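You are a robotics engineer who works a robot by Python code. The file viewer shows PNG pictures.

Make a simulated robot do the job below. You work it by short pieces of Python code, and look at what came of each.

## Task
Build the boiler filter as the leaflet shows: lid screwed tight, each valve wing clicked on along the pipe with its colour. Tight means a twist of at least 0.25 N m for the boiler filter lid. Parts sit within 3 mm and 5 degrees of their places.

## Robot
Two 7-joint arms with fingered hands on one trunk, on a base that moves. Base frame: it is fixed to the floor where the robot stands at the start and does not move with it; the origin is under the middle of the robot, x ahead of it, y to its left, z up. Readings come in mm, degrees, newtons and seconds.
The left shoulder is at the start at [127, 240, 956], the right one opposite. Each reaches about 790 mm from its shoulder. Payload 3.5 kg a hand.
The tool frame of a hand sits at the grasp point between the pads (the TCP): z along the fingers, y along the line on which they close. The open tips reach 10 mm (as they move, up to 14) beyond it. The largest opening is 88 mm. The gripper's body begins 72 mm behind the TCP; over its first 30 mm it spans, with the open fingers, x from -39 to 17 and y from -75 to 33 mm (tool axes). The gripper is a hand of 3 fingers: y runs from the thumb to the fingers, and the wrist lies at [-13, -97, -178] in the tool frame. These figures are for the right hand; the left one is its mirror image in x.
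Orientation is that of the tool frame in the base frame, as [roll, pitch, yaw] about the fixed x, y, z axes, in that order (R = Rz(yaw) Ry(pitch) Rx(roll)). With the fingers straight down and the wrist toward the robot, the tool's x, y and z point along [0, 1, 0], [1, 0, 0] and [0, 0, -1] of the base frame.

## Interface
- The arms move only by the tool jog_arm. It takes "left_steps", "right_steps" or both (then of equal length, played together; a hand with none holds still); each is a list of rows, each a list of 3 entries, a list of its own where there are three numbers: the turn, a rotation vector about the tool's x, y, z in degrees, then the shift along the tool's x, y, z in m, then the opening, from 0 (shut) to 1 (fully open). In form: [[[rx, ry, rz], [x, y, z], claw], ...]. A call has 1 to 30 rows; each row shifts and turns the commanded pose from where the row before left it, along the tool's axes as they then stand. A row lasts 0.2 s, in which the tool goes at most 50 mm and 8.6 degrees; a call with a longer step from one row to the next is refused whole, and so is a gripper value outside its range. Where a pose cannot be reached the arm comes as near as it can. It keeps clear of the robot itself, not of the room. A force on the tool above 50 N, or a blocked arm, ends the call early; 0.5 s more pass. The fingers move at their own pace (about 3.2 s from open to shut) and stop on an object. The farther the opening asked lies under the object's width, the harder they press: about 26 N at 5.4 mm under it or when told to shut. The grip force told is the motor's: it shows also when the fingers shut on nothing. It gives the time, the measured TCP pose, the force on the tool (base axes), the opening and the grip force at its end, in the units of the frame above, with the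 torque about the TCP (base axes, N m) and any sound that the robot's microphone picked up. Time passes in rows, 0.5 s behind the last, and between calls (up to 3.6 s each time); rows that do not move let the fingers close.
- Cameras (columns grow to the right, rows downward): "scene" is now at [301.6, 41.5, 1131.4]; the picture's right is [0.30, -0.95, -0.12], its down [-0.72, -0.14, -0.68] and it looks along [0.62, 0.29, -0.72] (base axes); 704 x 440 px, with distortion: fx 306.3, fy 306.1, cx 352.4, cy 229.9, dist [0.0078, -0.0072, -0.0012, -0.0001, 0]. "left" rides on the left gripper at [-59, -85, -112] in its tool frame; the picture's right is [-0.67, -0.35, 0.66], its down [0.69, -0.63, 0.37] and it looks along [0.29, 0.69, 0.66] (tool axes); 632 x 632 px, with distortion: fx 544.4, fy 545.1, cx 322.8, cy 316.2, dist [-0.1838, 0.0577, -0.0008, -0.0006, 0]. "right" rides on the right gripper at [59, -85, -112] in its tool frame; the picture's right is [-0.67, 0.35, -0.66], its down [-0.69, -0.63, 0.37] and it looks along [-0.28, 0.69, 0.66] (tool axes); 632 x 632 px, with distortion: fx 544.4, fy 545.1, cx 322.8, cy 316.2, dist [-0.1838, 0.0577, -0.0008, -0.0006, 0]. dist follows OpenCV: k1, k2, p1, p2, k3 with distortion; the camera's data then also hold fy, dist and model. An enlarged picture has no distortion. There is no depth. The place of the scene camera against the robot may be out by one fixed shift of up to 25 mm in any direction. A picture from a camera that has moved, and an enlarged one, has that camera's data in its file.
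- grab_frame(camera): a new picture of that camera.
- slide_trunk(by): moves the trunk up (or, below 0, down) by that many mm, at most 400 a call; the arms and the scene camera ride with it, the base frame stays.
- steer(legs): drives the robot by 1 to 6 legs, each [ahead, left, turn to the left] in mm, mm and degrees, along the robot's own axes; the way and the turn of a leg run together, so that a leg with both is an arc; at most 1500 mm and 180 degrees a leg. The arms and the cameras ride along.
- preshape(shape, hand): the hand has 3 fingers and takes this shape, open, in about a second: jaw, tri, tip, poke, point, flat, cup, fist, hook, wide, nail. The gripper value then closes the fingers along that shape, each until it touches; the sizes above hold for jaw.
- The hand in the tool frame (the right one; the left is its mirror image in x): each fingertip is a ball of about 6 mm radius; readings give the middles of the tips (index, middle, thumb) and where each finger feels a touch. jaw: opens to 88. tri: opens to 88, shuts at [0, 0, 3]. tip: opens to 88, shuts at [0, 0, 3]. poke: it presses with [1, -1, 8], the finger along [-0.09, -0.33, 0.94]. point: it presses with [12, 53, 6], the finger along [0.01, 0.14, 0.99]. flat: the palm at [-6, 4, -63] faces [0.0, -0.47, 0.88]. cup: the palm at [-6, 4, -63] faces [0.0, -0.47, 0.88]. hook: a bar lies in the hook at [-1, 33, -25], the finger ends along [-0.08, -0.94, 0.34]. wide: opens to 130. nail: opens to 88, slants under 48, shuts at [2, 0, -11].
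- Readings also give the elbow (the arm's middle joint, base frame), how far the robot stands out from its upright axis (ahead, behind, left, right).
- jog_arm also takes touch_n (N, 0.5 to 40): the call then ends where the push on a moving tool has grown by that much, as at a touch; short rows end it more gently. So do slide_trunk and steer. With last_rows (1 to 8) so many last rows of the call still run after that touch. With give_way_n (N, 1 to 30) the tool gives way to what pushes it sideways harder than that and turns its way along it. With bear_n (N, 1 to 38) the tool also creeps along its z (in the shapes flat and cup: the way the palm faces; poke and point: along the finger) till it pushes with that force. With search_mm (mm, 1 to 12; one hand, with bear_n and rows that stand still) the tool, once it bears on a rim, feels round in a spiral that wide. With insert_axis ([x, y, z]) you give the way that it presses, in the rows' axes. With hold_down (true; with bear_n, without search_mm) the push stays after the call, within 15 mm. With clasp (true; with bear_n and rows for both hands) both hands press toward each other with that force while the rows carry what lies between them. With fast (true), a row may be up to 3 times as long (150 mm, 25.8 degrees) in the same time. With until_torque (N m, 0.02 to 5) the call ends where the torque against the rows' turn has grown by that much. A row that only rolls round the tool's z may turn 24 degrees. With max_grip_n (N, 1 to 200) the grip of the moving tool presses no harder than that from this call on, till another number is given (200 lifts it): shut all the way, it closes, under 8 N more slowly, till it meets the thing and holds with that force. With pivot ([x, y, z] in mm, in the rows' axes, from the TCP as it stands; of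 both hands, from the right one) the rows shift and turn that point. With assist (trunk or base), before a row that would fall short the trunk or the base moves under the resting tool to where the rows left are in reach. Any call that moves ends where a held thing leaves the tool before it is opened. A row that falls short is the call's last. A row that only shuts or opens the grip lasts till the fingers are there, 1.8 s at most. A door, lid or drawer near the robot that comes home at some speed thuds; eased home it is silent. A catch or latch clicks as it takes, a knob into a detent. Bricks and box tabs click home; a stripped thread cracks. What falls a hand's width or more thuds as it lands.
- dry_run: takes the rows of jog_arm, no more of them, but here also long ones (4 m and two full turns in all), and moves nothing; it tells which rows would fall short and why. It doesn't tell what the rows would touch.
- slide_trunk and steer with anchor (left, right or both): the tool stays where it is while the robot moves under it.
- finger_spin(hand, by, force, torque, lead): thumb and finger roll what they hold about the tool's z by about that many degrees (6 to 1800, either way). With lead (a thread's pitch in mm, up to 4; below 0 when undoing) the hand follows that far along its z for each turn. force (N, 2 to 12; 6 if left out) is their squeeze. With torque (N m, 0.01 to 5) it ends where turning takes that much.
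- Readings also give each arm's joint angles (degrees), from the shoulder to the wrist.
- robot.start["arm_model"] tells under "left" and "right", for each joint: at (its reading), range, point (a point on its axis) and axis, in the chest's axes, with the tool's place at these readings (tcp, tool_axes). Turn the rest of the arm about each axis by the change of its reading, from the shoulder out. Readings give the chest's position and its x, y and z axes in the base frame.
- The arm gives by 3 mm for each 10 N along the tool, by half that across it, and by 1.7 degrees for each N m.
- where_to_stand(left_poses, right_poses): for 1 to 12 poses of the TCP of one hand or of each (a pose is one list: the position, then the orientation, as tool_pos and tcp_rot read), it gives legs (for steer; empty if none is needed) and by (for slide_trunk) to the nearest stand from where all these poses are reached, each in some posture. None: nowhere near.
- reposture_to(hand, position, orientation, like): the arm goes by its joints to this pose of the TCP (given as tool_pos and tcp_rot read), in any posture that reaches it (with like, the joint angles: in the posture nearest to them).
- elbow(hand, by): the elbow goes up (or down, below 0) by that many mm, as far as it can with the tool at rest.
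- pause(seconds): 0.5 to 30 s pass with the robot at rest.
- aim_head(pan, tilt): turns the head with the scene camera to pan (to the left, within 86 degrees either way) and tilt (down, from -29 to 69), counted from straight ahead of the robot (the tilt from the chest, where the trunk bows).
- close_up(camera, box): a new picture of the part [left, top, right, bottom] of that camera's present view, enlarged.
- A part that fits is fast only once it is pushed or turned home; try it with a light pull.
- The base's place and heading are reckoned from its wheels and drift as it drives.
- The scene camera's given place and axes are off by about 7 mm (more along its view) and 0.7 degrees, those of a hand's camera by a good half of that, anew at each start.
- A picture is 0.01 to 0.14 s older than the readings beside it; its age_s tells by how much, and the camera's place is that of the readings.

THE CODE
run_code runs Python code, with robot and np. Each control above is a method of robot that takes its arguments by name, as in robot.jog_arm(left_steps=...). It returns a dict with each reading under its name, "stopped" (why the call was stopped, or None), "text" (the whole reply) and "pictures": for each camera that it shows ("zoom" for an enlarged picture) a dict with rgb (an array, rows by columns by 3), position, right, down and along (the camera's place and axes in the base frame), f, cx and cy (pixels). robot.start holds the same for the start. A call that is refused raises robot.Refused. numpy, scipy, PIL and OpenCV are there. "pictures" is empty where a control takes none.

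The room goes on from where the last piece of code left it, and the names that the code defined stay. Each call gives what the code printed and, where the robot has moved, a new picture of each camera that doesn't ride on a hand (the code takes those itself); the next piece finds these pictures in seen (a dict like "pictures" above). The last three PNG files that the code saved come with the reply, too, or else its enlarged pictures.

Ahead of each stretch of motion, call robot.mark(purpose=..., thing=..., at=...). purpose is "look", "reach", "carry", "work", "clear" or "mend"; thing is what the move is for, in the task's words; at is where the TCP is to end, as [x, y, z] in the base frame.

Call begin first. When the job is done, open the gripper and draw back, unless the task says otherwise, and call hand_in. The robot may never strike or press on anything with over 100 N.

Request:
begin()

```text
The code runs in /workdir/runs/start0.
t: 0.0
left_tool_pos: [406.3, 386.8, 1121.2]
left_tcp_rot: [180.0, 0.0, 89.9]
left_force: [-0.1, 0.7, -0.6]
left_wrist_torque: [0.02, 0.0, 0.03]
left_opening: 87.6
left_grip_force: 0.0
left_shape: jaw
left_fingertips: [[-5.1, 49.0, 2.0], [9.3, 49.8, 2.9], [-0.4, -50.1, 1.5]]
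left_joint angles: [17.0, 109.4, 66.4, 100.7, 160.0, -141.4, 86.7]
left_elbow: [173.1, 512.0, 1071.9]
right_tool_pos: [405.5, 1.8, 1108.1]
right_tcp_rot: [-179.8, 0.2, 90.0]
right_force: [0.3, 0.1, -0.1]
right_wrist_torque: [0.03, 0.02, -0.04]
right_opening: 87.6
right_grip_force: 0.1
right_shape: jaw
right_fingertips: [[5.5, 49.5, 1.4], [-8.3, 49.9, 3.4], [0.0, -50.5, 1.2]]
right_joint angles: [164.4, 51.8, -77.5, 105.2, -112.2, 121.1, -131.8]
right_elbow: [311.1, -298.4, 1230.0]
trunk travel left (down, up): [-69.0, 386.0]
robot x, y, heading: [2.3, 1.8, 0.1]
stands out: [471.0, 245.0, 581.0, 348.0]
chest position: [88.3, 1.7, 970.7]
chest axes: [[0.9237, -0.0005, -0.3832], [0.0, 1.0, -0.0014], [0.3832, 0.0013, 0.9237]]
head pan, tilt: [19.1, 25.3]
at 0 s; pictures: scene
```

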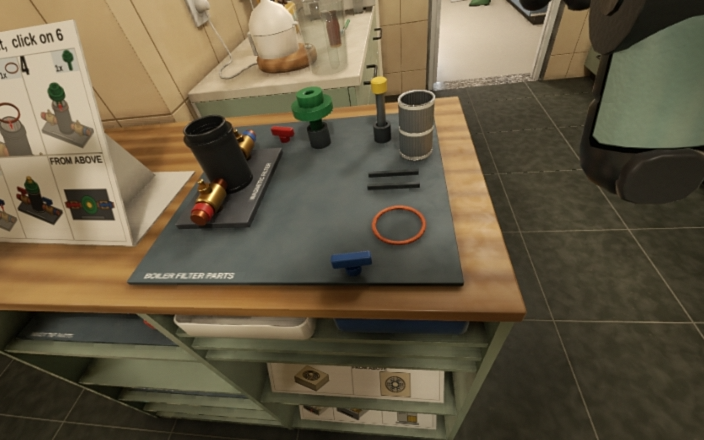

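```python
from PIL import Image
import json
def save(p,name):
    Image.fromarray(p['rgb']).save(name)
print(robot.start.keys())
print({k:v for k,v in robot.start['pictures']['scene'].items() if k!='rgb'})
print(robot.start['arm_model'])
r=robot.close_up(camera='scene',box=[0,20,220,250]); save(r['pictures']['zoom'],'a.png')
r=robot.close_up(camera='scene',box=[160,90,320,240]); save(r['pictures']['zoom'],'b.png')
r=robot.close_up(camera='scene',box=[270,60,470,290]); save(r['pictures']['zoom'],'c.png')
print(r['text'])
```

```text
dict_keys(['stopped', 'text', 't', 'left_tool_pos', 'left_tcp_rot', 'left_force', 'left_wrist_torque', 'left_opening', 'left_grip_force', 'left_shape', 'left_fingertips', 'left_joint angles', 'left_elbow', 'right_tool_pos', 'right_tcp_rot', 'right_force', 'right_wrist_torque', 'right_opening', 'right_grip_force', 'right_shape', 'right_fingertips', 'right_joint angles', 'right_elbow', 'trunk travel left (down, up)', 'robot x, y, heading', 'stands out', 'chest position', 'chest axes', 'head pan, tilt', 'pictures', 'arm_model'])
{'position': array([ 301.6,   41.5, 1131.4]), 'right': array([ 0.3017, -0.9453, -0.1239]), 'down': array([-0.72  , -0.1407, -0.6796]), 'along': array([ 0.625 ,  0.2943, -0.723 ]), 'f': 306.3, 'cx': 352.4, 'cy': 229.9, 'fy': 306.1, 'dist': array([ 0.0078, -0.0072, -0.0012, -0.0001,  0.    ]), 'model': 'radial', 'age_s': 0.043}
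{'left': {'at': [17.02, 109.44, 66.36, 100.65, 160.02, -141.44, 86.74], 'range': [[-66.0, 170.0], [-23.0, 147.0], [-147.0, 147.0], [2.0, 144.0], [-164.0, 164.0], [-164.0, 164.0], [-172.0, 172.0]], 'point': [[35.9, 171.7, 0.3], [41.7, 238.8, 1.3], [40.5, 324.0, 31.3], [40.9, 513.3, 128.4], [51.4, 492.8, 221.5], [73.3, 396.1, 388.7], [120.8, 396.2, 361.1]], 'axis': [[0.0016, -0.955, -0.2967], [0.9552, -0.0864, 0.2832], [0.0133, -0.9431, -0.3323], [0.9936, 0.0497, -0.1013], [-0.1126, 0.4975, -0.8602], [-0.8672, -0.0479, -0.4957], [-0.8643, -0.0016, 0.5031]], 'slides': [False, False, False, False, False, False, False], 'tcp': [231.5, 383.8, 262.3], 'tool_axes': [[-0.0002, 1.0, 0.0028], [0.9219, -0.0009, 0.3875], [0.3875, 0.0027, -0.9219]]}, 'right': {'at': [164.42, 51.8, -77.46, 105.23, -112.19, 121.08, -131.8], 'range': [[-66.0, 170.0], [-23.0, 147.0], [-147.0, 147.0], [2.0, 144.0], [-164.0, 164.0], [-164.0, 164.0], [-172.0, 172.0]], 'point': [[36.0, -174.3, -0.1], [41.3, -230.2, 37.2], [60.9, -258.2, 120.8], [105.0, -296.2, 325.5], [99.9, -207.1, 360.6], [77.2, -14.6, 375.1], [124.7, -14.5, 347.3]], 'axis': [[-0.0006, -0.9557, 0.2943], [0.9643, -0.0786, -0.253], [0.2177, -0.3095, 0.9257], [-0.9741, -0.129, 0.1859], [-0.1169, 0.9903, 0.0748], [0.1048, 0.5785, -0.8089], [0.863, 0.0018, -0.5053]], 'slides': [False, False, False, False, False, False, False], 'tcp': [235.1, -1.5, 248.4], 'tool_axes': [[-0.0012, 1.0, 0.0015], [0.9229, 0.0006, 0.3851], [0.3851, 0.0018, -0.9229]]}}
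1.92 times; it has an f, cx and cy of its own
at 0 s; pictures: a.png, b.png, c.png
```

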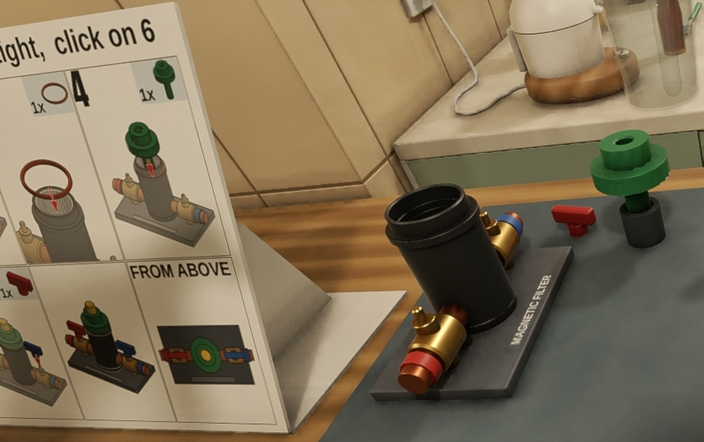

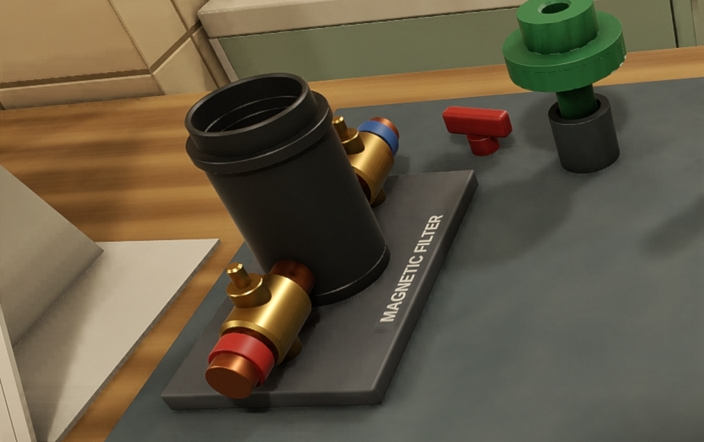

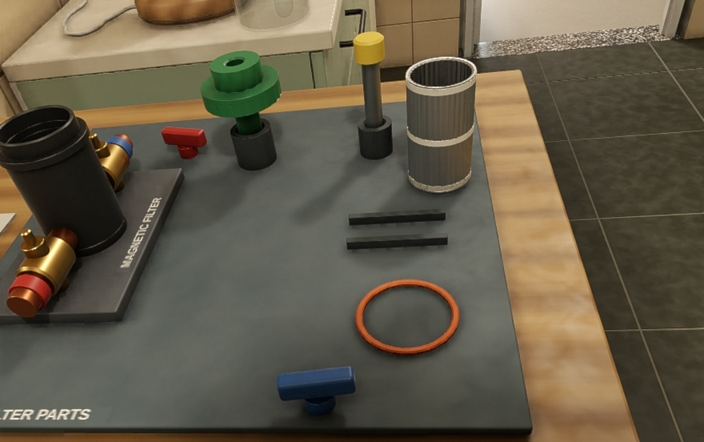

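```python
S0=robot.start['pictures']['scene']
robot.mark(purpose='look',thing='leaflet',at=[406,387,1121])
r=robot.aim_head(pan=52,tilt=22)
print(r['text'])
S1=r['pictures']['scene']
print({k:v for k,v in S1.items() if k!='rgb'})
```

```text
t: 1.4
left_tool_pos: [406.1, 387.3, 1121.3]
left_tcp_rot: [180.0, 0.1, 89.9]
left_force: [0.3, 0.4, 0.4]
left_wrist_torque: [-0.02, 0.01, -0.01]
left_opening: 87.6
left_grip_force: 0.1
left_shape: jaw
left_fingertips: [[-5.1, 49.0, 2.0], [9.3, 49.8, 2.9], [-0.4, -50.1, 1.5]]
left_joint angles: [17.0, 109.4, 66.4, 100.5, 160.2, -141.6, 86.8]
left_elbow: [173.1, 512.0, 1071.9]
right_tool_pos: [405.4, 2.1, 1108.3]
right_tcp_rot: [-179.7, 0.2, 90.0]
right_force: [0.1, 0.1, 0.4]
right_wrist_torque: [-0.01, 0.01, 0.02]
right_opening: 87.8
right_grip_force: 0.1
right_shape: jaw
right_fingertips: [[5.5, 49.5, 1.4], [-8.3, 49.9, 3.4], [0.0, -50.5, 1.2]]
right_joint angles: [164.5, 51.7, -77.5, 105.1, -112.2, 121.1, -131.9]
right_elbow: [307.9, -294.3, 1231.9]
trunk travel left (down, up): [-69.0, 386.0]
robot x, y, heading: [2.3, 1.8, 0.1]
stands out: [471.0, 245.0, 581.0, 348.0]
chest position: [88.3, 1.8, 970.7]
chest axes: [[0.9237, -0.0005, -0.3832], [0.0, 1.0, -0.0014], [0.3832, 0.0013, 0.9237]]
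head pan, tilt: [52.0, 22.0]
Traceback (most recent call last):
  File "code2", line 6, in <module>
    S1=r['pictures']['scene']
       ~~~~~~~~~~~~~^^^^^^^^^
KeyError: 'scene'
at 1 s; pictures: scene
```

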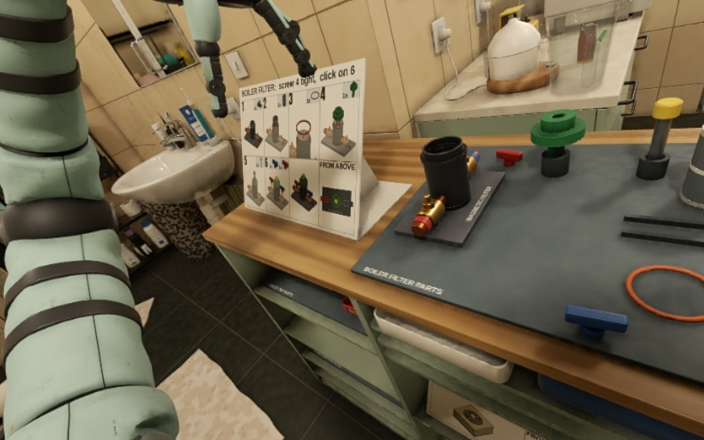

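```python
S1=seen['scene']
print({k:v for k,v in S1.items() if k!='rgb'})
r=robot.close_up(camera='scene',box=[230,55,380,245]); save(r['pictures']['zoom'],'a.png')
r=robot.close_up(camera='scene',box=[238,80,358,165]); save(r['pictures']['zoom'],'b.png')
r=robot.close_up(camera='scene',box=[238,148,358,225]); save(r['pictures']['zoom'],'c.png')
```

```text
{'position': array([ 268. ,   99. , 1152.9]), 'right': array([ 0.7279, -0.616 , -0.3011]), 'down': array([-0.5686, -0.2969, -0.7672]), 'along': array([ 0.3832,  0.7297, -0.5664]), 'f': 306.3, 'cx': 352.4, 'cy': 229.9, 'fy': 306.1, 'dist': array([ 0.0078, -0.0072, -0.0012, -0.0001,  0.    ]), 'model': 'radial', 'age_s': 0.051}
at 1 s; pictures: a.png, b.png, c.png
```

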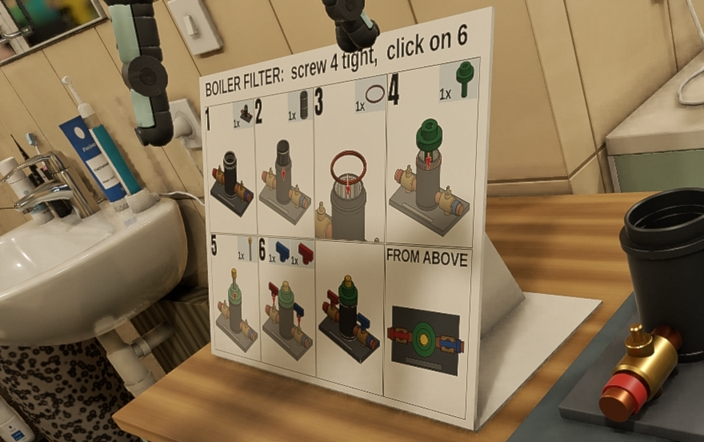

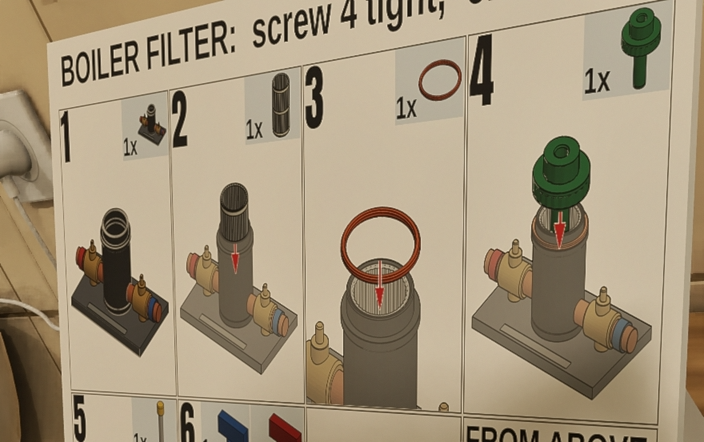

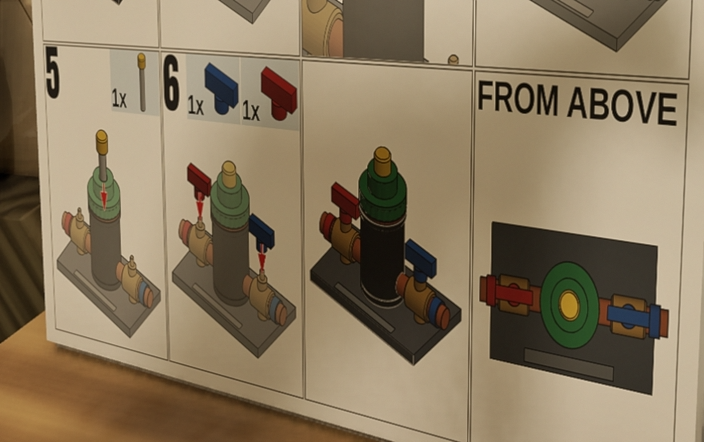

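```python
def zoom(cam,box,name):
    r=robot.close_up(camera=cam,box=box); p=r['pictures']['zoom']; save(p,name); return p
p=zoom('scene',[285,100,365,160],'a.png')
p=zoom('scene',[288,165,360,220],'b.png')
p=zoom('scene',[240,160,300,215],'c.png')
```

```text
at 1 s; pictures: a.png, b.png, c.png
```

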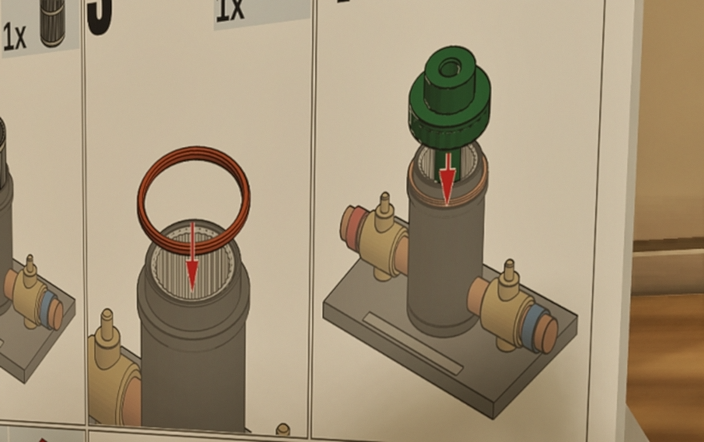

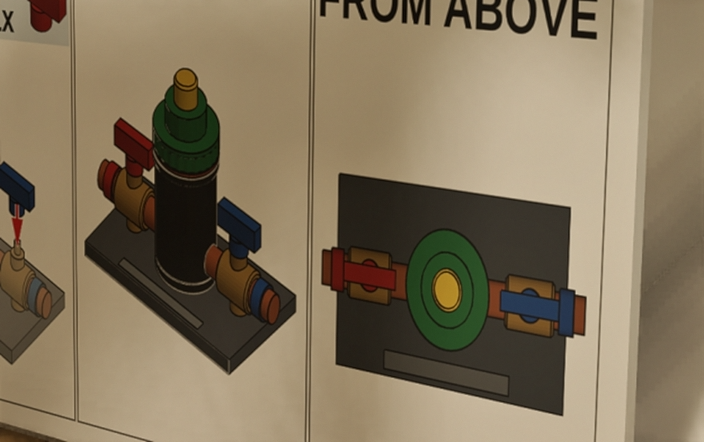

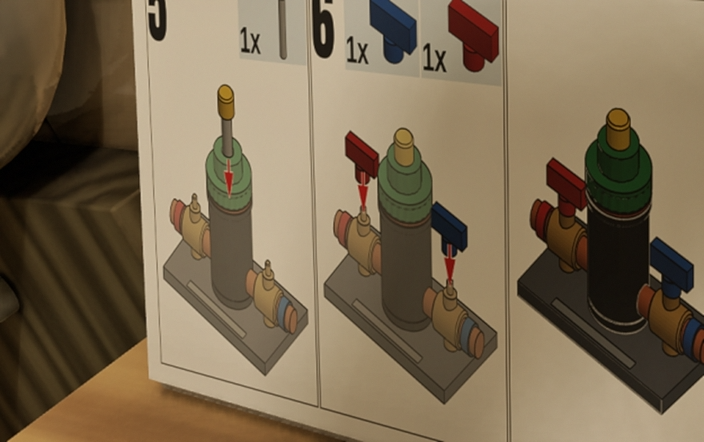

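```python
Z1a=zoom('scene',[390,130,520,250],'a.png')
Z1b=zoom('scene',[490,95,620,185],'b.png')
Z1c=zoom('scene',[550,200,704,345],'c.png')
for p in (Z1a,Z1b,Z1c): print({k:v for k,v in p.items() if k!='rgb'})
```

```text
{'position': array([ 268. ,   99. , 1152.9]), 'right': array([ 0.7279, -0.616 , -0.3011]), 'down': array([-0.5686, -0.2969, -0.7672]), 'along': array([ 0.3832,  0.7297, -0.5664]), 'f': 1127.2, 'cx': -25.1, 'cy': 367.1, 'age_s': 0.051}
{'position': array([ 268. ,   99. , 1152.9]), 'right': array([ 0.7279, -0.616 , -0.3011]), 'down': array([-0.5686, -0.2969, -0.7672]), 'along': array([ 0.3832,  0.7297, -0.5664]), 'f': 1505.4, 'cx': -641.6, 'cy': 660.5, 'age_s': 0.051}
{'position': array([ 268. ,   99. , 1152.9]), 'right': array([ 0.7279, -0.616 , -0.3011]), 'down': array([-0.5686, -0.2969, -0.7672]), 'along': array([ 0.3832,  0.7297, -0.5664]), 'f': 926.3, 'cx': -416.7, 'cy': 89.8, 'age_s': 0.051}
at 1 s; pictures: a.png, b.png, c.png
```

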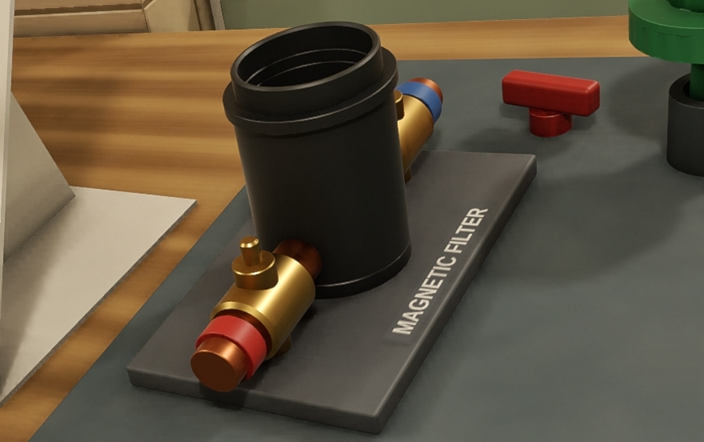

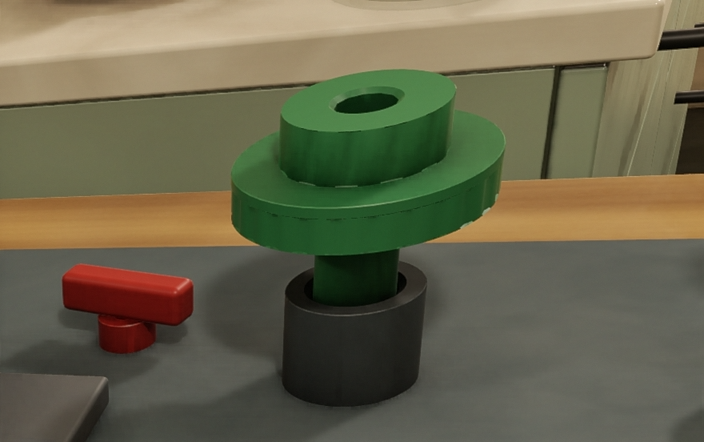

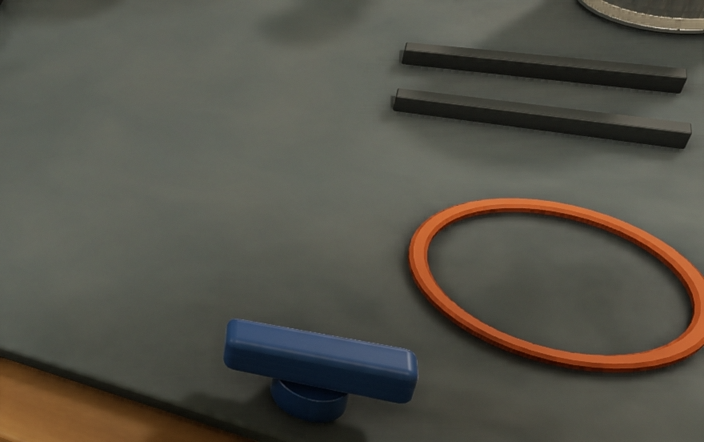

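```python
L0=robot.grab_frame(camera='left')['pictures']['left']; save(L0,'a.png')
R0=robot.grab_frame(camera='right')['pictures']['right']; save(R0,'b.png')
for p in (L0,R0): print({k:v for k,v in p.items() if k!='rgb'})
save(S0,'S0.png'); save(S1,'S1.png'); save(L0,'a.png'); save(R0,'b.png')
```

```text
{'position': array([ 320.8,  329.4, 1232.1]), 'right': array([-0.3487, -0.6699, -0.6555]), 'down': array([-0.6286,  0.6859, -0.3665]), 'along': array([ 0.6952,  0.2843, -0.6602]), 'f': 544.4, 'cx': 322.8, 'cy': 316.2, 'fy': 545.1, 'dist': array([-0.1838,  0.0577, -0.0008, -0.0006,  0.    ]), 'model': 'radial', 'age_s': 0.038}
{'position': array([ 318.8,   61.3, 1218.8]), 'right': array([ 0.352 , -0.668 ,  0.6556]), 'down': array([-0.6295, -0.6873, -0.3623]), 'along': array([ 0.6926, -0.2852, -0.6624]), 'f': 544.4, 'cx': 322.8, 'cy': 316.2, 'fy': 545.1, 'dist': array([-0.1838,  0.0577, -0.0008, -0.0006,  0.    ]), 'model': 'radial', 'age_s': 0.043}
at 1 s; pictures: S1.png, a.png, b.png
```

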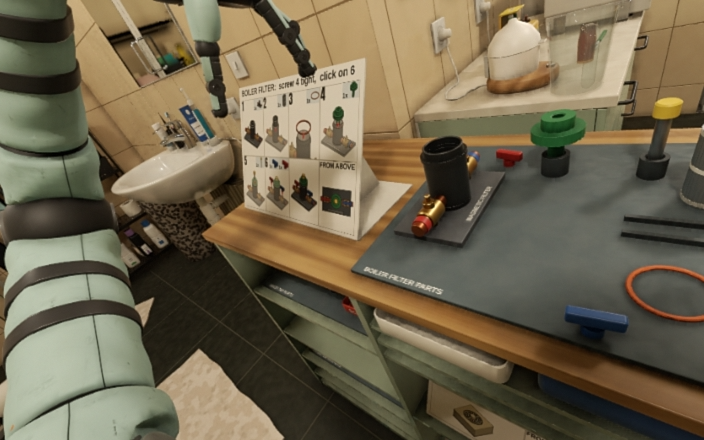

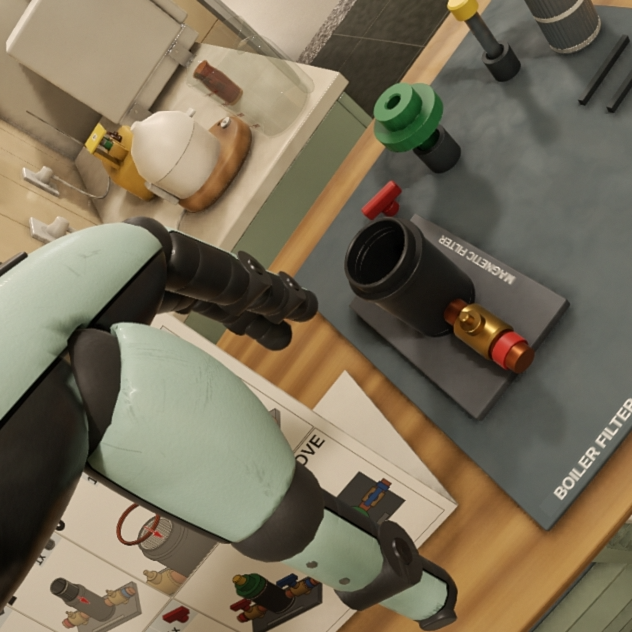

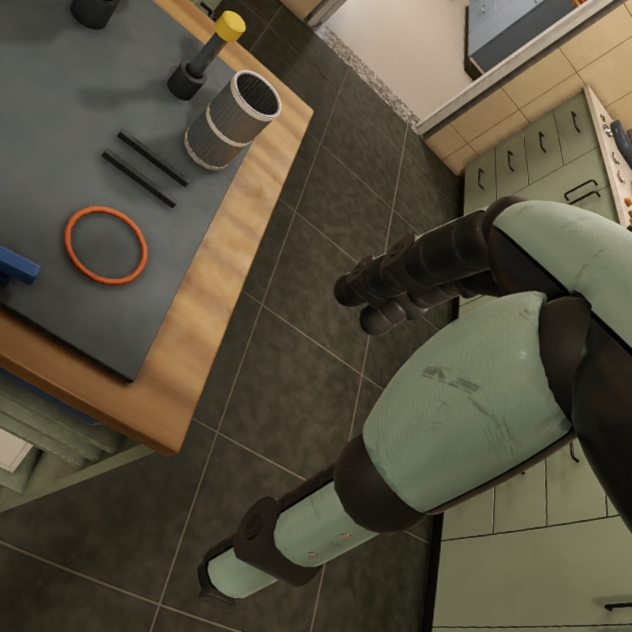

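```python
import cv2
from scipy.spatial.transform import Rotation as Rot
from scipy.optimize import least_squares
def Kof(p): return np.array([[p['f'],0,p['cx']],[0,p.get('fy',p['f']),p['cy']],[0,0,1.]])
def Dof(p): return np.array(p.get('dist',np.zeros(5)),float)
def Rof(p):
    M=np.array([p['right'],p['down'],p['along']]).T
    U,_,Vt=np.linalg.svd(M); return U@Vt
def ray(p,uv):
    x=cv2.undistortPointsIter(np.array([[uv]],float),Kof(p),Dof(p),None,None,(3,50,1e-9))[0,0]
    d=Rof(p)@np.array([x[0],x[1],1.]); return np.array(p['position'],float),d/np.linalg.norm(d)
def proj(p,X):
    X=np.atleast_2d(np.array(X,float)); Xc=(X-np.array(p['position']))@Rof(p)
    uv,_=cv2.projectPoints(Xc,np.zeros(3),np.zeros(3),Kof(p),Dof(p)); return uv[:,0]
def onz(p,uv,z):
    o,d=ray(p,uv); return o+d*(z-o[2])/d[2]
def tri(obs):
    A=np.zeros((3,3));b=np.zeros(3)
    rs=[ray(p,uv) for p,uv in obs]
    for o,d in rs:
        M=np.eye(3)-np.outer(d,d);A+=M;b+=M@o
    X=np.linalg.solve(A,b)
    return X.round(1),[round(float(np.linalg.norm(np.cross(X-o,d))),1) for o,d in rs]
np.set_printoptions(suppress=True,precision=2,linewidth=160)
print('mat near left',tri([(S0,(129,282)),(S1,(352,270)),(L0,(549,529))]))
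print('mat near right',tri([(S0,(463,283)),(R0,(133,380))]))
print('table near right',tri([(S0,(525,313)),(R0,(178,451))]))
print('table far right',tri([(S0,(458,97)),(R0,(313,109))]))
print('lid hole',tri([(S0,(310,91)),(S1,(558,114)),(L0,(393,101))]))
print('body top',tri([(S0,(205,125)),(S1,(443,143)),(L0,(377,253))]))
print('yellow top',tri([(S0,(379,79)),(S1,(669,101)),(R0,(233,22))]))
print('sieve top',tri([(S0,(417,97)),(R0,(257,95))]))
ZL0a=zoom('left',[330,170,590,430],'a.png')
ZL0b=zoom('left',[350,0,632,240],'b.png')
ZR0a=zoom('right',[0,0,320,320],'c.png')
```

```text
mat near left (array([418. , 429.7, 830.9]), [3.2, 3.1, 4.4])
mat near right (array([541.3,   8. , 787.3]), [6.2, 6.2])
table near right (array([536.4, -71.8, 751.2]), [5.7, 5.7])
table far right (array([1097.8,   60.9,  771.7]), [3.8, 3.8])
lid hole (array([762.6, 290.2, 934.5]), [5.1, 4.2, 5.2])
body top (array([618.6, 387.5, 949.1]), [5.4, 3.4, 4.5])
yellow top (array([830.9, 185. , 923.4]), [5.0, 3.5, 7.4])
sieve top (array([781.5, 110.7, 915.6]), [6.0, 6.0])
at 1 s; pictures: a.png, b.png, c.png
```

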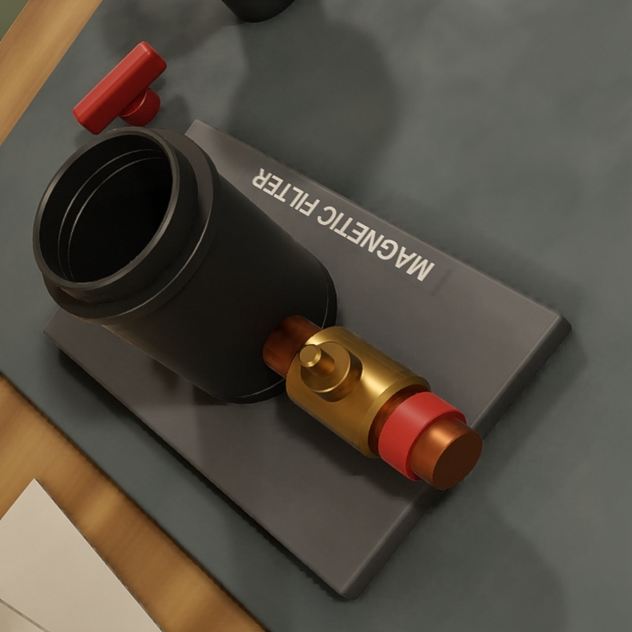

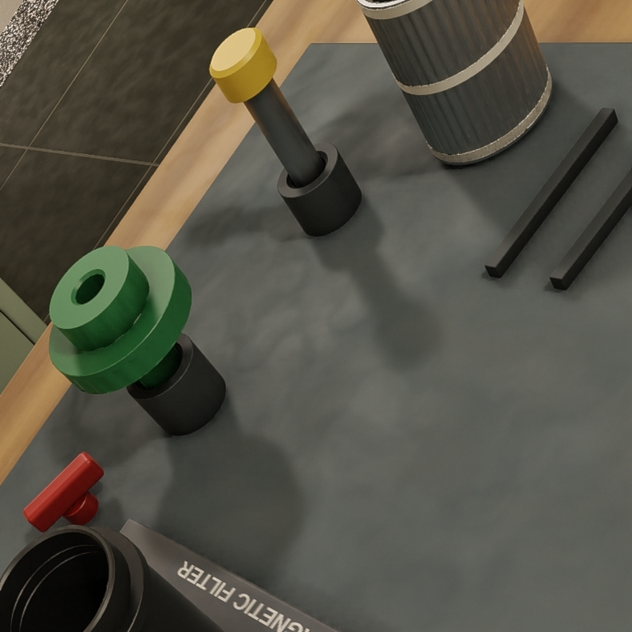

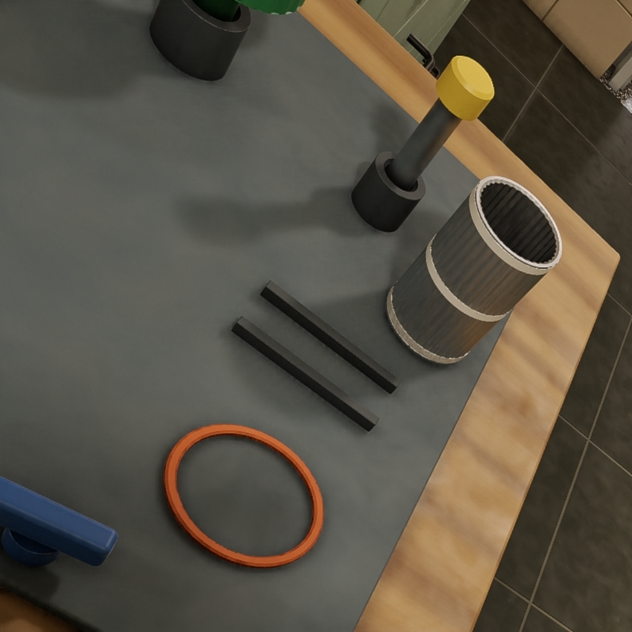

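```python
print('yellow top',tri([(ZL0b,(236,49)),(ZR0a,(474,77))]))
print('bar far left top',tri([(ZL0b,(492,267)),(ZR0a,(267,285))]))
print('bar far right top',tri([(ZL0b,(609,110)),(ZR0a,(395,386))]))
print('bar near left top',tri([(ZL0b,(558,279)),(ZR0a,(238,321))]))
print('cup top',tri([(ZL0b,(309,170)),(ZR0a,(399,176))]))
for z in (810,820,830):
    print(z,'mat NL',onz(L0,(549,529),z),'NR',onz(R0,(133,380),z),'FR',onz(ZL0b,(309,43),z))
ZL0c=zoom('left',[440,380,632,560],'a.png')
ZR0b=zoom('right',[0,280,220,480],'b.png')
Z1d=zoom('scene',[600,85,704,215],'c.png')
```

```text
yellow top (array([802.6, 170.7, 940.8]), [2.0, 2.0])
bar far left top (array([689.4, 165.9, 841.2]), [2.1, 2.1])
bar far right top (array([705.4,  90. , 841.2]), [1.4, 1.4])
bar near left top (array([658.4, 159.1, 840.9]), [2.2, 2.2])
cup top (array([801.1, 171.5, 865.1]), [2.0, 2.0])
810 mat NL [427.63 433.9  810.  ] NR [532.36   5.2  810.  ] FR [954.62  83.75 810.  ]
820 mat NL [425.1  431.43 820.  ] NR [527.14   6.58 820.  ] FR [939.61  89.57 820.  ]
830 mat NL [422.56 428.95 830.  ] NR [521.92   7.95 830.  ] FR [924.59  95.39 830.  ]
at 1 s; pictures: a.png, b.png, c.png
```

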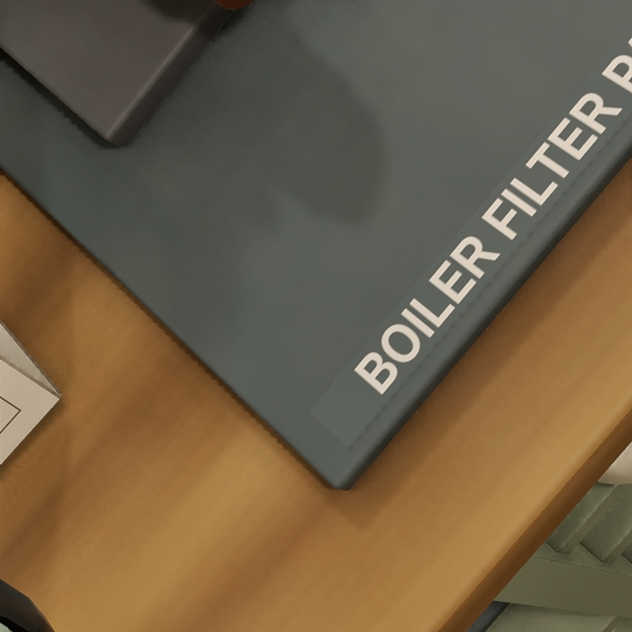

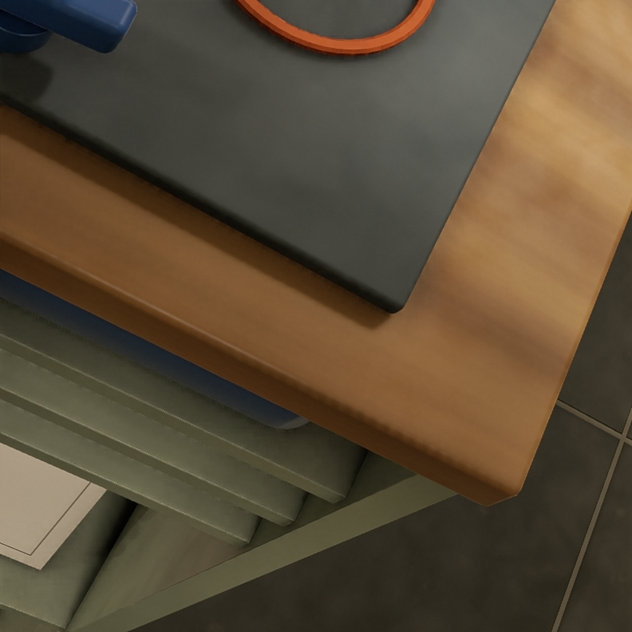

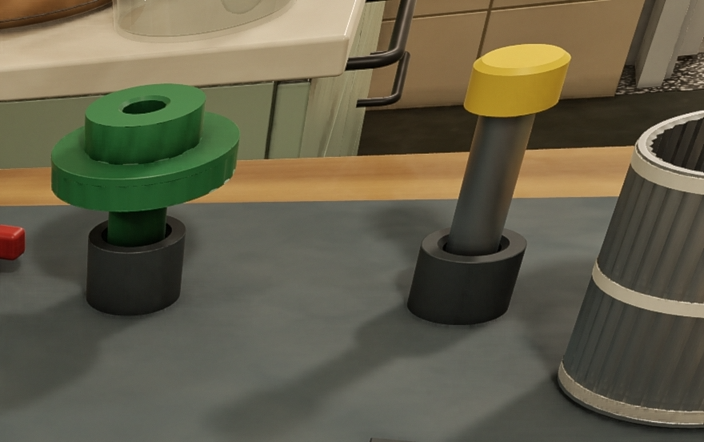

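```python
def corr(p,c):
    # c: rot(3,deg, cam frame), t(3, cam frame), [shift(3, world)]
    q=dict(p); R=Rof(p)
    R2=R@Rot.from_rotvec(np.radians(c[:3])).as_matrix()
    q['position']=np.array(p['position'])+R@c[3:6]
    if len(c)>6: q['position']=q['position']+Rot.from_euler('z',p.get('hd',0),degrees=True).apply(c[6:9])
    q['right'],q['down'],q['along']=R2.T
    return q
for p in (S0,S1,Z1a,Z1b,Z1c,Z1d): p['cam']='s'
for p in (L0,ZL0a,ZL0b,ZL0c): p['cam']='l'
for p in (R0,ZR0a,ZR0b): p['cam']='r'
pts={
'yel':[(ZL0b,(236,49)),(ZR0a,(474,77)),(Z1d,(523,57)),(S0,(379,79))],
'bFL':[(ZL0b,(492,267)),(ZR0a,(267,286)),(Z1c,(405,47))],
'bFR':[(ZL0b,(609,110)),(ZR0a,(395,386)),(Z1c,(686,74))],
'bNL':[(ZL0b,(558,279)),(ZR0a,(238,322)),(Z1c,(397,94))],
'bNR':[(ZR0a,(375,425)),(Z1c,(690,128))],
'cupY':[(ZL0b,(309,170)),(ZR0a,(399,176)),(Z1d,(474,245))],
'lid':[(ZL0b,(90,287)),(Z1b,(367,100)),(Z1d,(145,104)),(S0,(310,91))],
'body':[(ZL0a,(107,211)),(Z1a,(307,57)),(S0,(205,125))],
'stemR':[(ZL0a,(310,354)),(Z1a,(249,242))],
'pipeR':[(ZL0a,(457,463)),(Z1a,(216,371))],
'plNR':[(ZL0a,(568,317)),(Z1a,(379,420))],
'plNL':[(ZL0a,(342,597)),(Z1a,(127,369))],
'plFR':[(ZL0a,(194,120)),(Z1a,(537,155))],
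'matNL':[(ZL0c,(340,489)),(S1,(352,269)),(S0,(129,281))],
'matNR':[(ZR0b,(404,310)),(S0,(463,282))],
'tabNR':[(ZR0b,(521,493)),(S0,(525,313))],
'tabFR':[(ZR0a,(620,257)),(S0,(458,97))],
'sieve':[(ZR0a,(517,222)),(S0,(417,98))],
'ring':[(ZR0a,(244,493)),(S0,(399,224))],
'cupG':[(Z1b,(355,287)),(ZL0b,(160,367))],
}
names=list(pts)
X0=np.array([tri(pts[n])[0] for n in names])
def unpack(x): return {'s':x[:9],'l':x[9:15],'r':x[15:21]},x[21:].reshape(-1,3)
def res(x):
    C,X=unpack(x); out=[]
    P=dict(zip(names,X))
    for n in names:
        for p,uv in pts[n]:
            sig=2.0 if 'dist' not in p else 0.9
            out+=list((proj(corr(p,C[p['cam']]),P[n])[0]-uv)/sig)
    out+=list(C['s'][:3]/.45)+list(C['s'][3:6]/5)+list(C['s'][6:]/12)
    for k in 'lr': out+=list(C[k][:3]/.25)+list(C[k][3:]/2.5)
    for a,b in (('bFL','bFR'),('bFL','bNL'),('bNL','bNR'),('plNR','plNL'),('plNR','plFR'),('matNL','matNR'),('tabNR','tabFR')): out.append((P[a][2]-P[b][2])/.2)
    out+=list((P['yel'][:2]-P['cupY'][:2])/2)
    return np.array(out)
s=least_squares(res,np.r_[np.zeros(21),X0.ravel()],loss='soft_l1')
C,X=unpack(s.x); print(C, np.sqrt(np.mean(s.fun**2)))
P0=dict(zip(names,X))
for n in names: print(n,P0[n])
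```

```text
{'s': array([  0.16,  -0.57,   0.2 ,   0.53,   0.39,  -3.64,   7.73, -13.27,   1.69]), 'l': array([ 0.02, -0.05, -0.1 , -1.13, -0.59, -0.05]), 'r': array([-0.12,  0.03,  0.11, -1.17,  0.96, -0.04])} 0.40738005227278734
yel [805.84 170.63 939.01]
bFL [691.75 165.49 838.73]
bFR [709.26  88.33 838.72]
bNL [660.44 158.51 838.73]
bNR [678.05  81.25 838.74]
cupY [806.   170.65 861.52]
lid [779.95 287.26 930.16]
body [632.69 388.14 944.67]
stemR [564.68 373.24 898.45]
pipeR [522.02 364.53 862.73]
plNR [548.8  308.42 839.28]
plNL [524.07 425.73 839.28]
plFR [745.88 353.2  839.28]
matNL [424.79 431.97 826.87]
matNR [521.08   5.35 826.87]
tabNR [510.7  -63.14 804.31]
tabFR [1036.28   53.23  804.31]
sieve [775.28 104.44 921.38]
ring [604.13  98.67 818.83]
cupG [780.79 287.55 865.46]
at 1 s; pictures: none, as the robot has not moved
```

```python
ZRf=zoom('right',[310,220,450,360],'a.png')
ZRt=zoom('right',[170,490,310,630],'b.png')
ZRr=zoom('right',[50,190,160,300],'c.png')
for p in (ZRf,ZRt,ZRr): p['cam']='r'
```

```text
at 1 s; pictures: a.png, b.png, c.png
```

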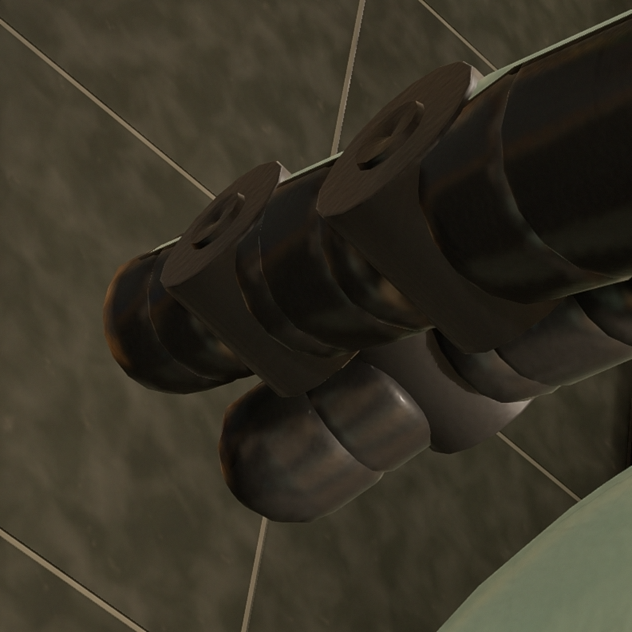

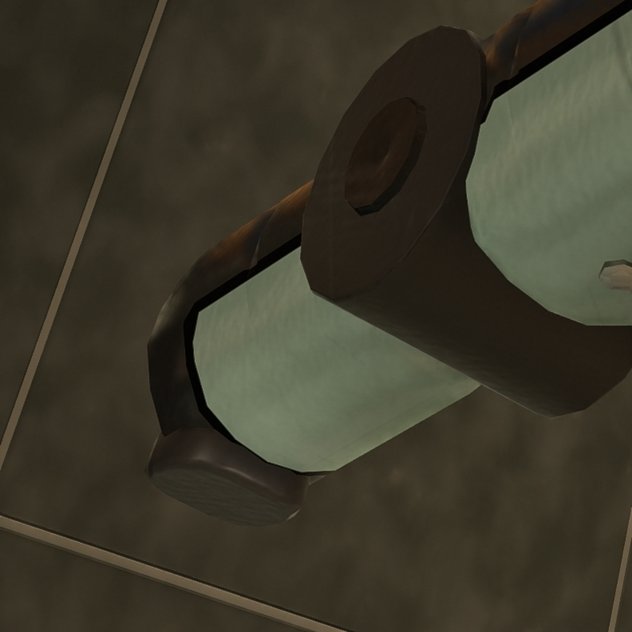

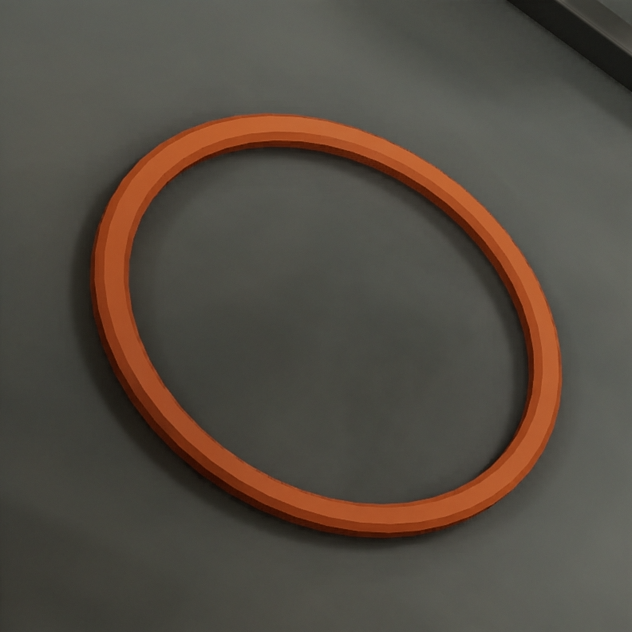

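```python
AM=robot.start['arm_model']
def rodr(a,t):
    K=np.array([[0,-a[2],a[1]],[a[2],0,-a[0]],[-a[1],a[0],0]]); return np.eye(3)+np.sin(t)*K+(1-np.cos(t))*K@K
AMn={h:dict(at=np.array(AM[h]['at']),pt=np.array(AM[h]['point']),ax=np.array([np.array(a)/np.linalg.norm(a) for a in AM[h]['axis']]),tcp=np.array(AM[h]['tcp']),R=np.array(AM[h]['tool_axes']).T,rg=np.array(AM[h]['range'])) for h in AM}
def fk(h,q,full=False):
    m=AMn[h]; R=np.eye(3); t=np.zeros(3); P=[];A=[]
    for i in range(7):
        P.append(R@m['pt'][i]+t); A.append(R@m['ax'][i])
        Ri=rodr(m['ax'][i],np.radians(q[i]-m['at'][i]))
        t=t+R@(m['pt'][i]-Ri@m['pt'][i]); R=R@Ri
    p=R@m['tcp']+t; Rt=R@m['R']
    return (p,Rt,np.array(P),np.array(A)) if full else (p,Rt)
def ik(h,p,Rt,q0,it=60,mid=0.02):
    m=AMn[h]; q=np.array(q0,float); lo,hi=m['rg'].T; c=(lo+hi)/2
    for k in range(it):
        pp,RR,P,A=fk(h,q,True)
        e=np.r_[(p-pp)/200,Rot.from_matrix(Rt@RR.T).as_rotvec()]
        J=np.vstack([np.cross(A,pp-P).T/200,A.T])
        Ji=J.T@np.linalg.inv(J@J.T+1e-3*np.eye(6))
        g=-mid*((q-c)/((hi-lo)/2))**5*5 if k<it-10 else np.zeros(7)
        dq=Ji@e+(np.eye(7)-Ji@J)@g
        n=np.abs(dq).max()
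        if n>.3: dq*=.3/n
        q=np.clip(q+np.degrees(dq),lo+2,hi-2)
    pp,RR=fk(h,q)
    return q,np.linalg.norm(p-pp),np.degrees(Rot.from_matrix(Rt@RR.T).magnitude())
def Rdown(yaw,tilt=0,side=0):
    # yaw: direction of tool y in the base frame (0 = +x). tilt: z leans toward +y(tool)
    B=np.array([[0,1,0],[1,0,0],[0,0,-1.]]).T
    return Rot.from_euler('z',yaw,degrees=True).as_matrix()@B@Rot.from_euler('x',-tilt,degrees=True).as_matrix()@Rot.from_euler('y',side,degrees=True).as_matrix()
def rpy(R): return list(Rot.from_matrix(R).as_euler('xyz',degrees=True))
def pose(p,R): return [float(x) for x in list(p)+rpy(R)]
H=12.7
U=np.array([np.cos(np.radians(H)),np.sin(np.radians(H)),0]);V=np.array([-U[1],U[0],0])
cs=lambda p:corr(p,C[p['cam']])
print('blue top',onz(cs(Z1c),(322,343),855),'red top',onz(cs(ZL0a),(110,82),855),onz(cs(Z1b),(128,277),855))
print('ring',onz(cs(ZRr),(326,322),833),onz(cs(S0),(399,224),833))
print('table edge',onz(cs(S0),(200,306),825)@U,onz(cs(S0),(500,313),825)@U,onz(cs(S1),(202,235),825)@U)
print('leaflet top right',tri([(cs(S0),(75,19)),(cs(S1),(366,58))]),'bottom right',onz(cs(S1),(359,239),826),'bottom left',onz(cs(S1),(244,208),826),'back',onz(cs(S1),(411,183),826))
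rp=[pose([775,104,905],Rdown(H)),pose([600,100,840],Rdown(H)),pose([780,287,925],Rdown(H+30)),pose([806,170,930],Rdown(H)),
 pose([633,388,1060],Rdown(H)),pose([633,388,975],Rdown(H+100)),pose([633,388,975],Rdown(H-40)),pose([565,373,910],Rdown(H+90)),pose([701,404,910],Rdown(H+90)),pose([500,145,850],Rdown(H)),pose([790,370,850],Rdown(H))]
print(robot.where_to_stand(right_poses=rp)['text'])
print(robot.where_to_stand(right_poses=rp,left_poses=[pose([545,415,850],Rdown(H-20,30))])['text'])
```

```text
blue top [512.37 133.05 855.  ] red top [789.31 368.3  855.  ] [789.73 369.89 855.  ]
ring [592.65  97.23 833.  ] [591.59  94.52 833.  ]
table edge 474.480040497926 472.0259707598205 471.32191307148673
leaflet top right (array([ 635.3,  515. , 1084.3]), [0.1, 0.1]) bottom right [484.9  482.22 826.  ] bottom left [407.76 891.81 826.  ] back [671.36 519.24 826.  ]
legs: [[75.0, 450.0, 0.0], [0.0, 0.0, 30.0]]
by: 0.0
legs: [[75.0, 450.0, 0.0], [0.0, 0.0, 30.0]]
by: 0.0
at 1 s; pictures: scene
```

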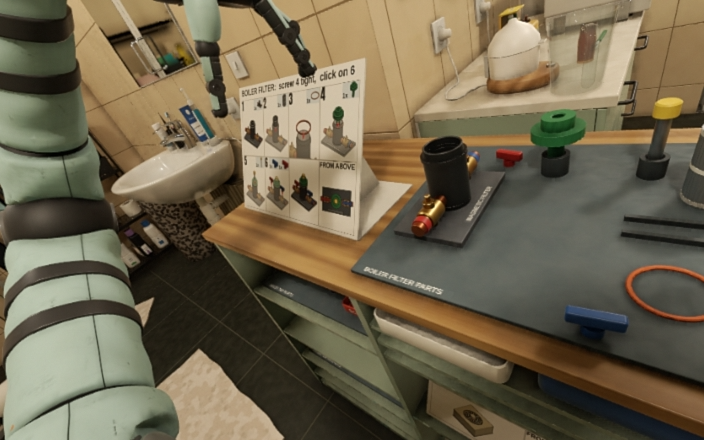

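```python
def W(u,v,z): return U*u+V*v+np.array([0,0,z])
for u,z in ((900,950),(1000,950),(1100,950),(1200,950),(900,1400),(1000,1400),(800,1600)):
    r=robot.where_to_stand(right_poses=[pose(W(u,250,z),Rdown(H)),pose(W(u-200,250,z),Rdown(H))],left_poses=[pose(W(u-200,600,z),Rdown(H))])
    lg=r.get('legs')
    print(u,z,r['text'].replace('\n',' '), None if not lg else (np.array(lg[0][:2])@U[:2],np.array(lg[0][:2])@V[:2]))
print(robot.dry_run(right_steps=[[[0,0,0],[0,0,-0.5],1]])['text'])
print(robot.dry_run(right_steps=[[[0,0,0],[0.1,0.37,0.15],1]])['text'])
```

```text
900 950 legs: [[150.0, 375.0, 0.0], [0.0, 0.0, 15.0]] by: 0.0 (np.float64(228.77250822419256), np.float64(332.8485233267706))
1000 950 legs: [[150.0, 375.0, 0.0], [0.0, 0.0, 15.0]] by: 0.0 (np.float64(228.77250822419256), np.float64(332.8485233267706))
1100 950 legs: None by: None None
1200 950 legs: None by: None None
900 1400 legs: None by: None None
1000 1400 legs: None by: None None
800 1600 legs: None by: None None
right hand would fall short: row 1 (row 1: joint 1, 7 at its end (1 is at the shoulder); short by 367.0 mm and 0.0 degrees; the last pose is in reach with the trunk moved by 350.0 mm; with assist the robot looks for a place from which the rows are in reach)
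right fingertips at the last pose, as now bent (base frame): [[453.0, 5.0, 1607.0], [454.0, -9.0, 1606.0], [354.0, 0.0, 1608.0]]
right hand would fall short: row 1 (row 1: the arm is stretched; short by 69.0 mm and 0.0 degrees; no clear posture reaches the last pose from here; it does with the base 71.0 mm ahead and 71.0 to the left; with assist the robot looks for a place from which the rows are in reach)
right fingertips at the last pose, as now bent (base frame): [[823.0, 106.0, 956.0], [824.0, 92.0, 955.0], [724.0, 101.0, 957.0]]
at 1 s; pictures: scene
```

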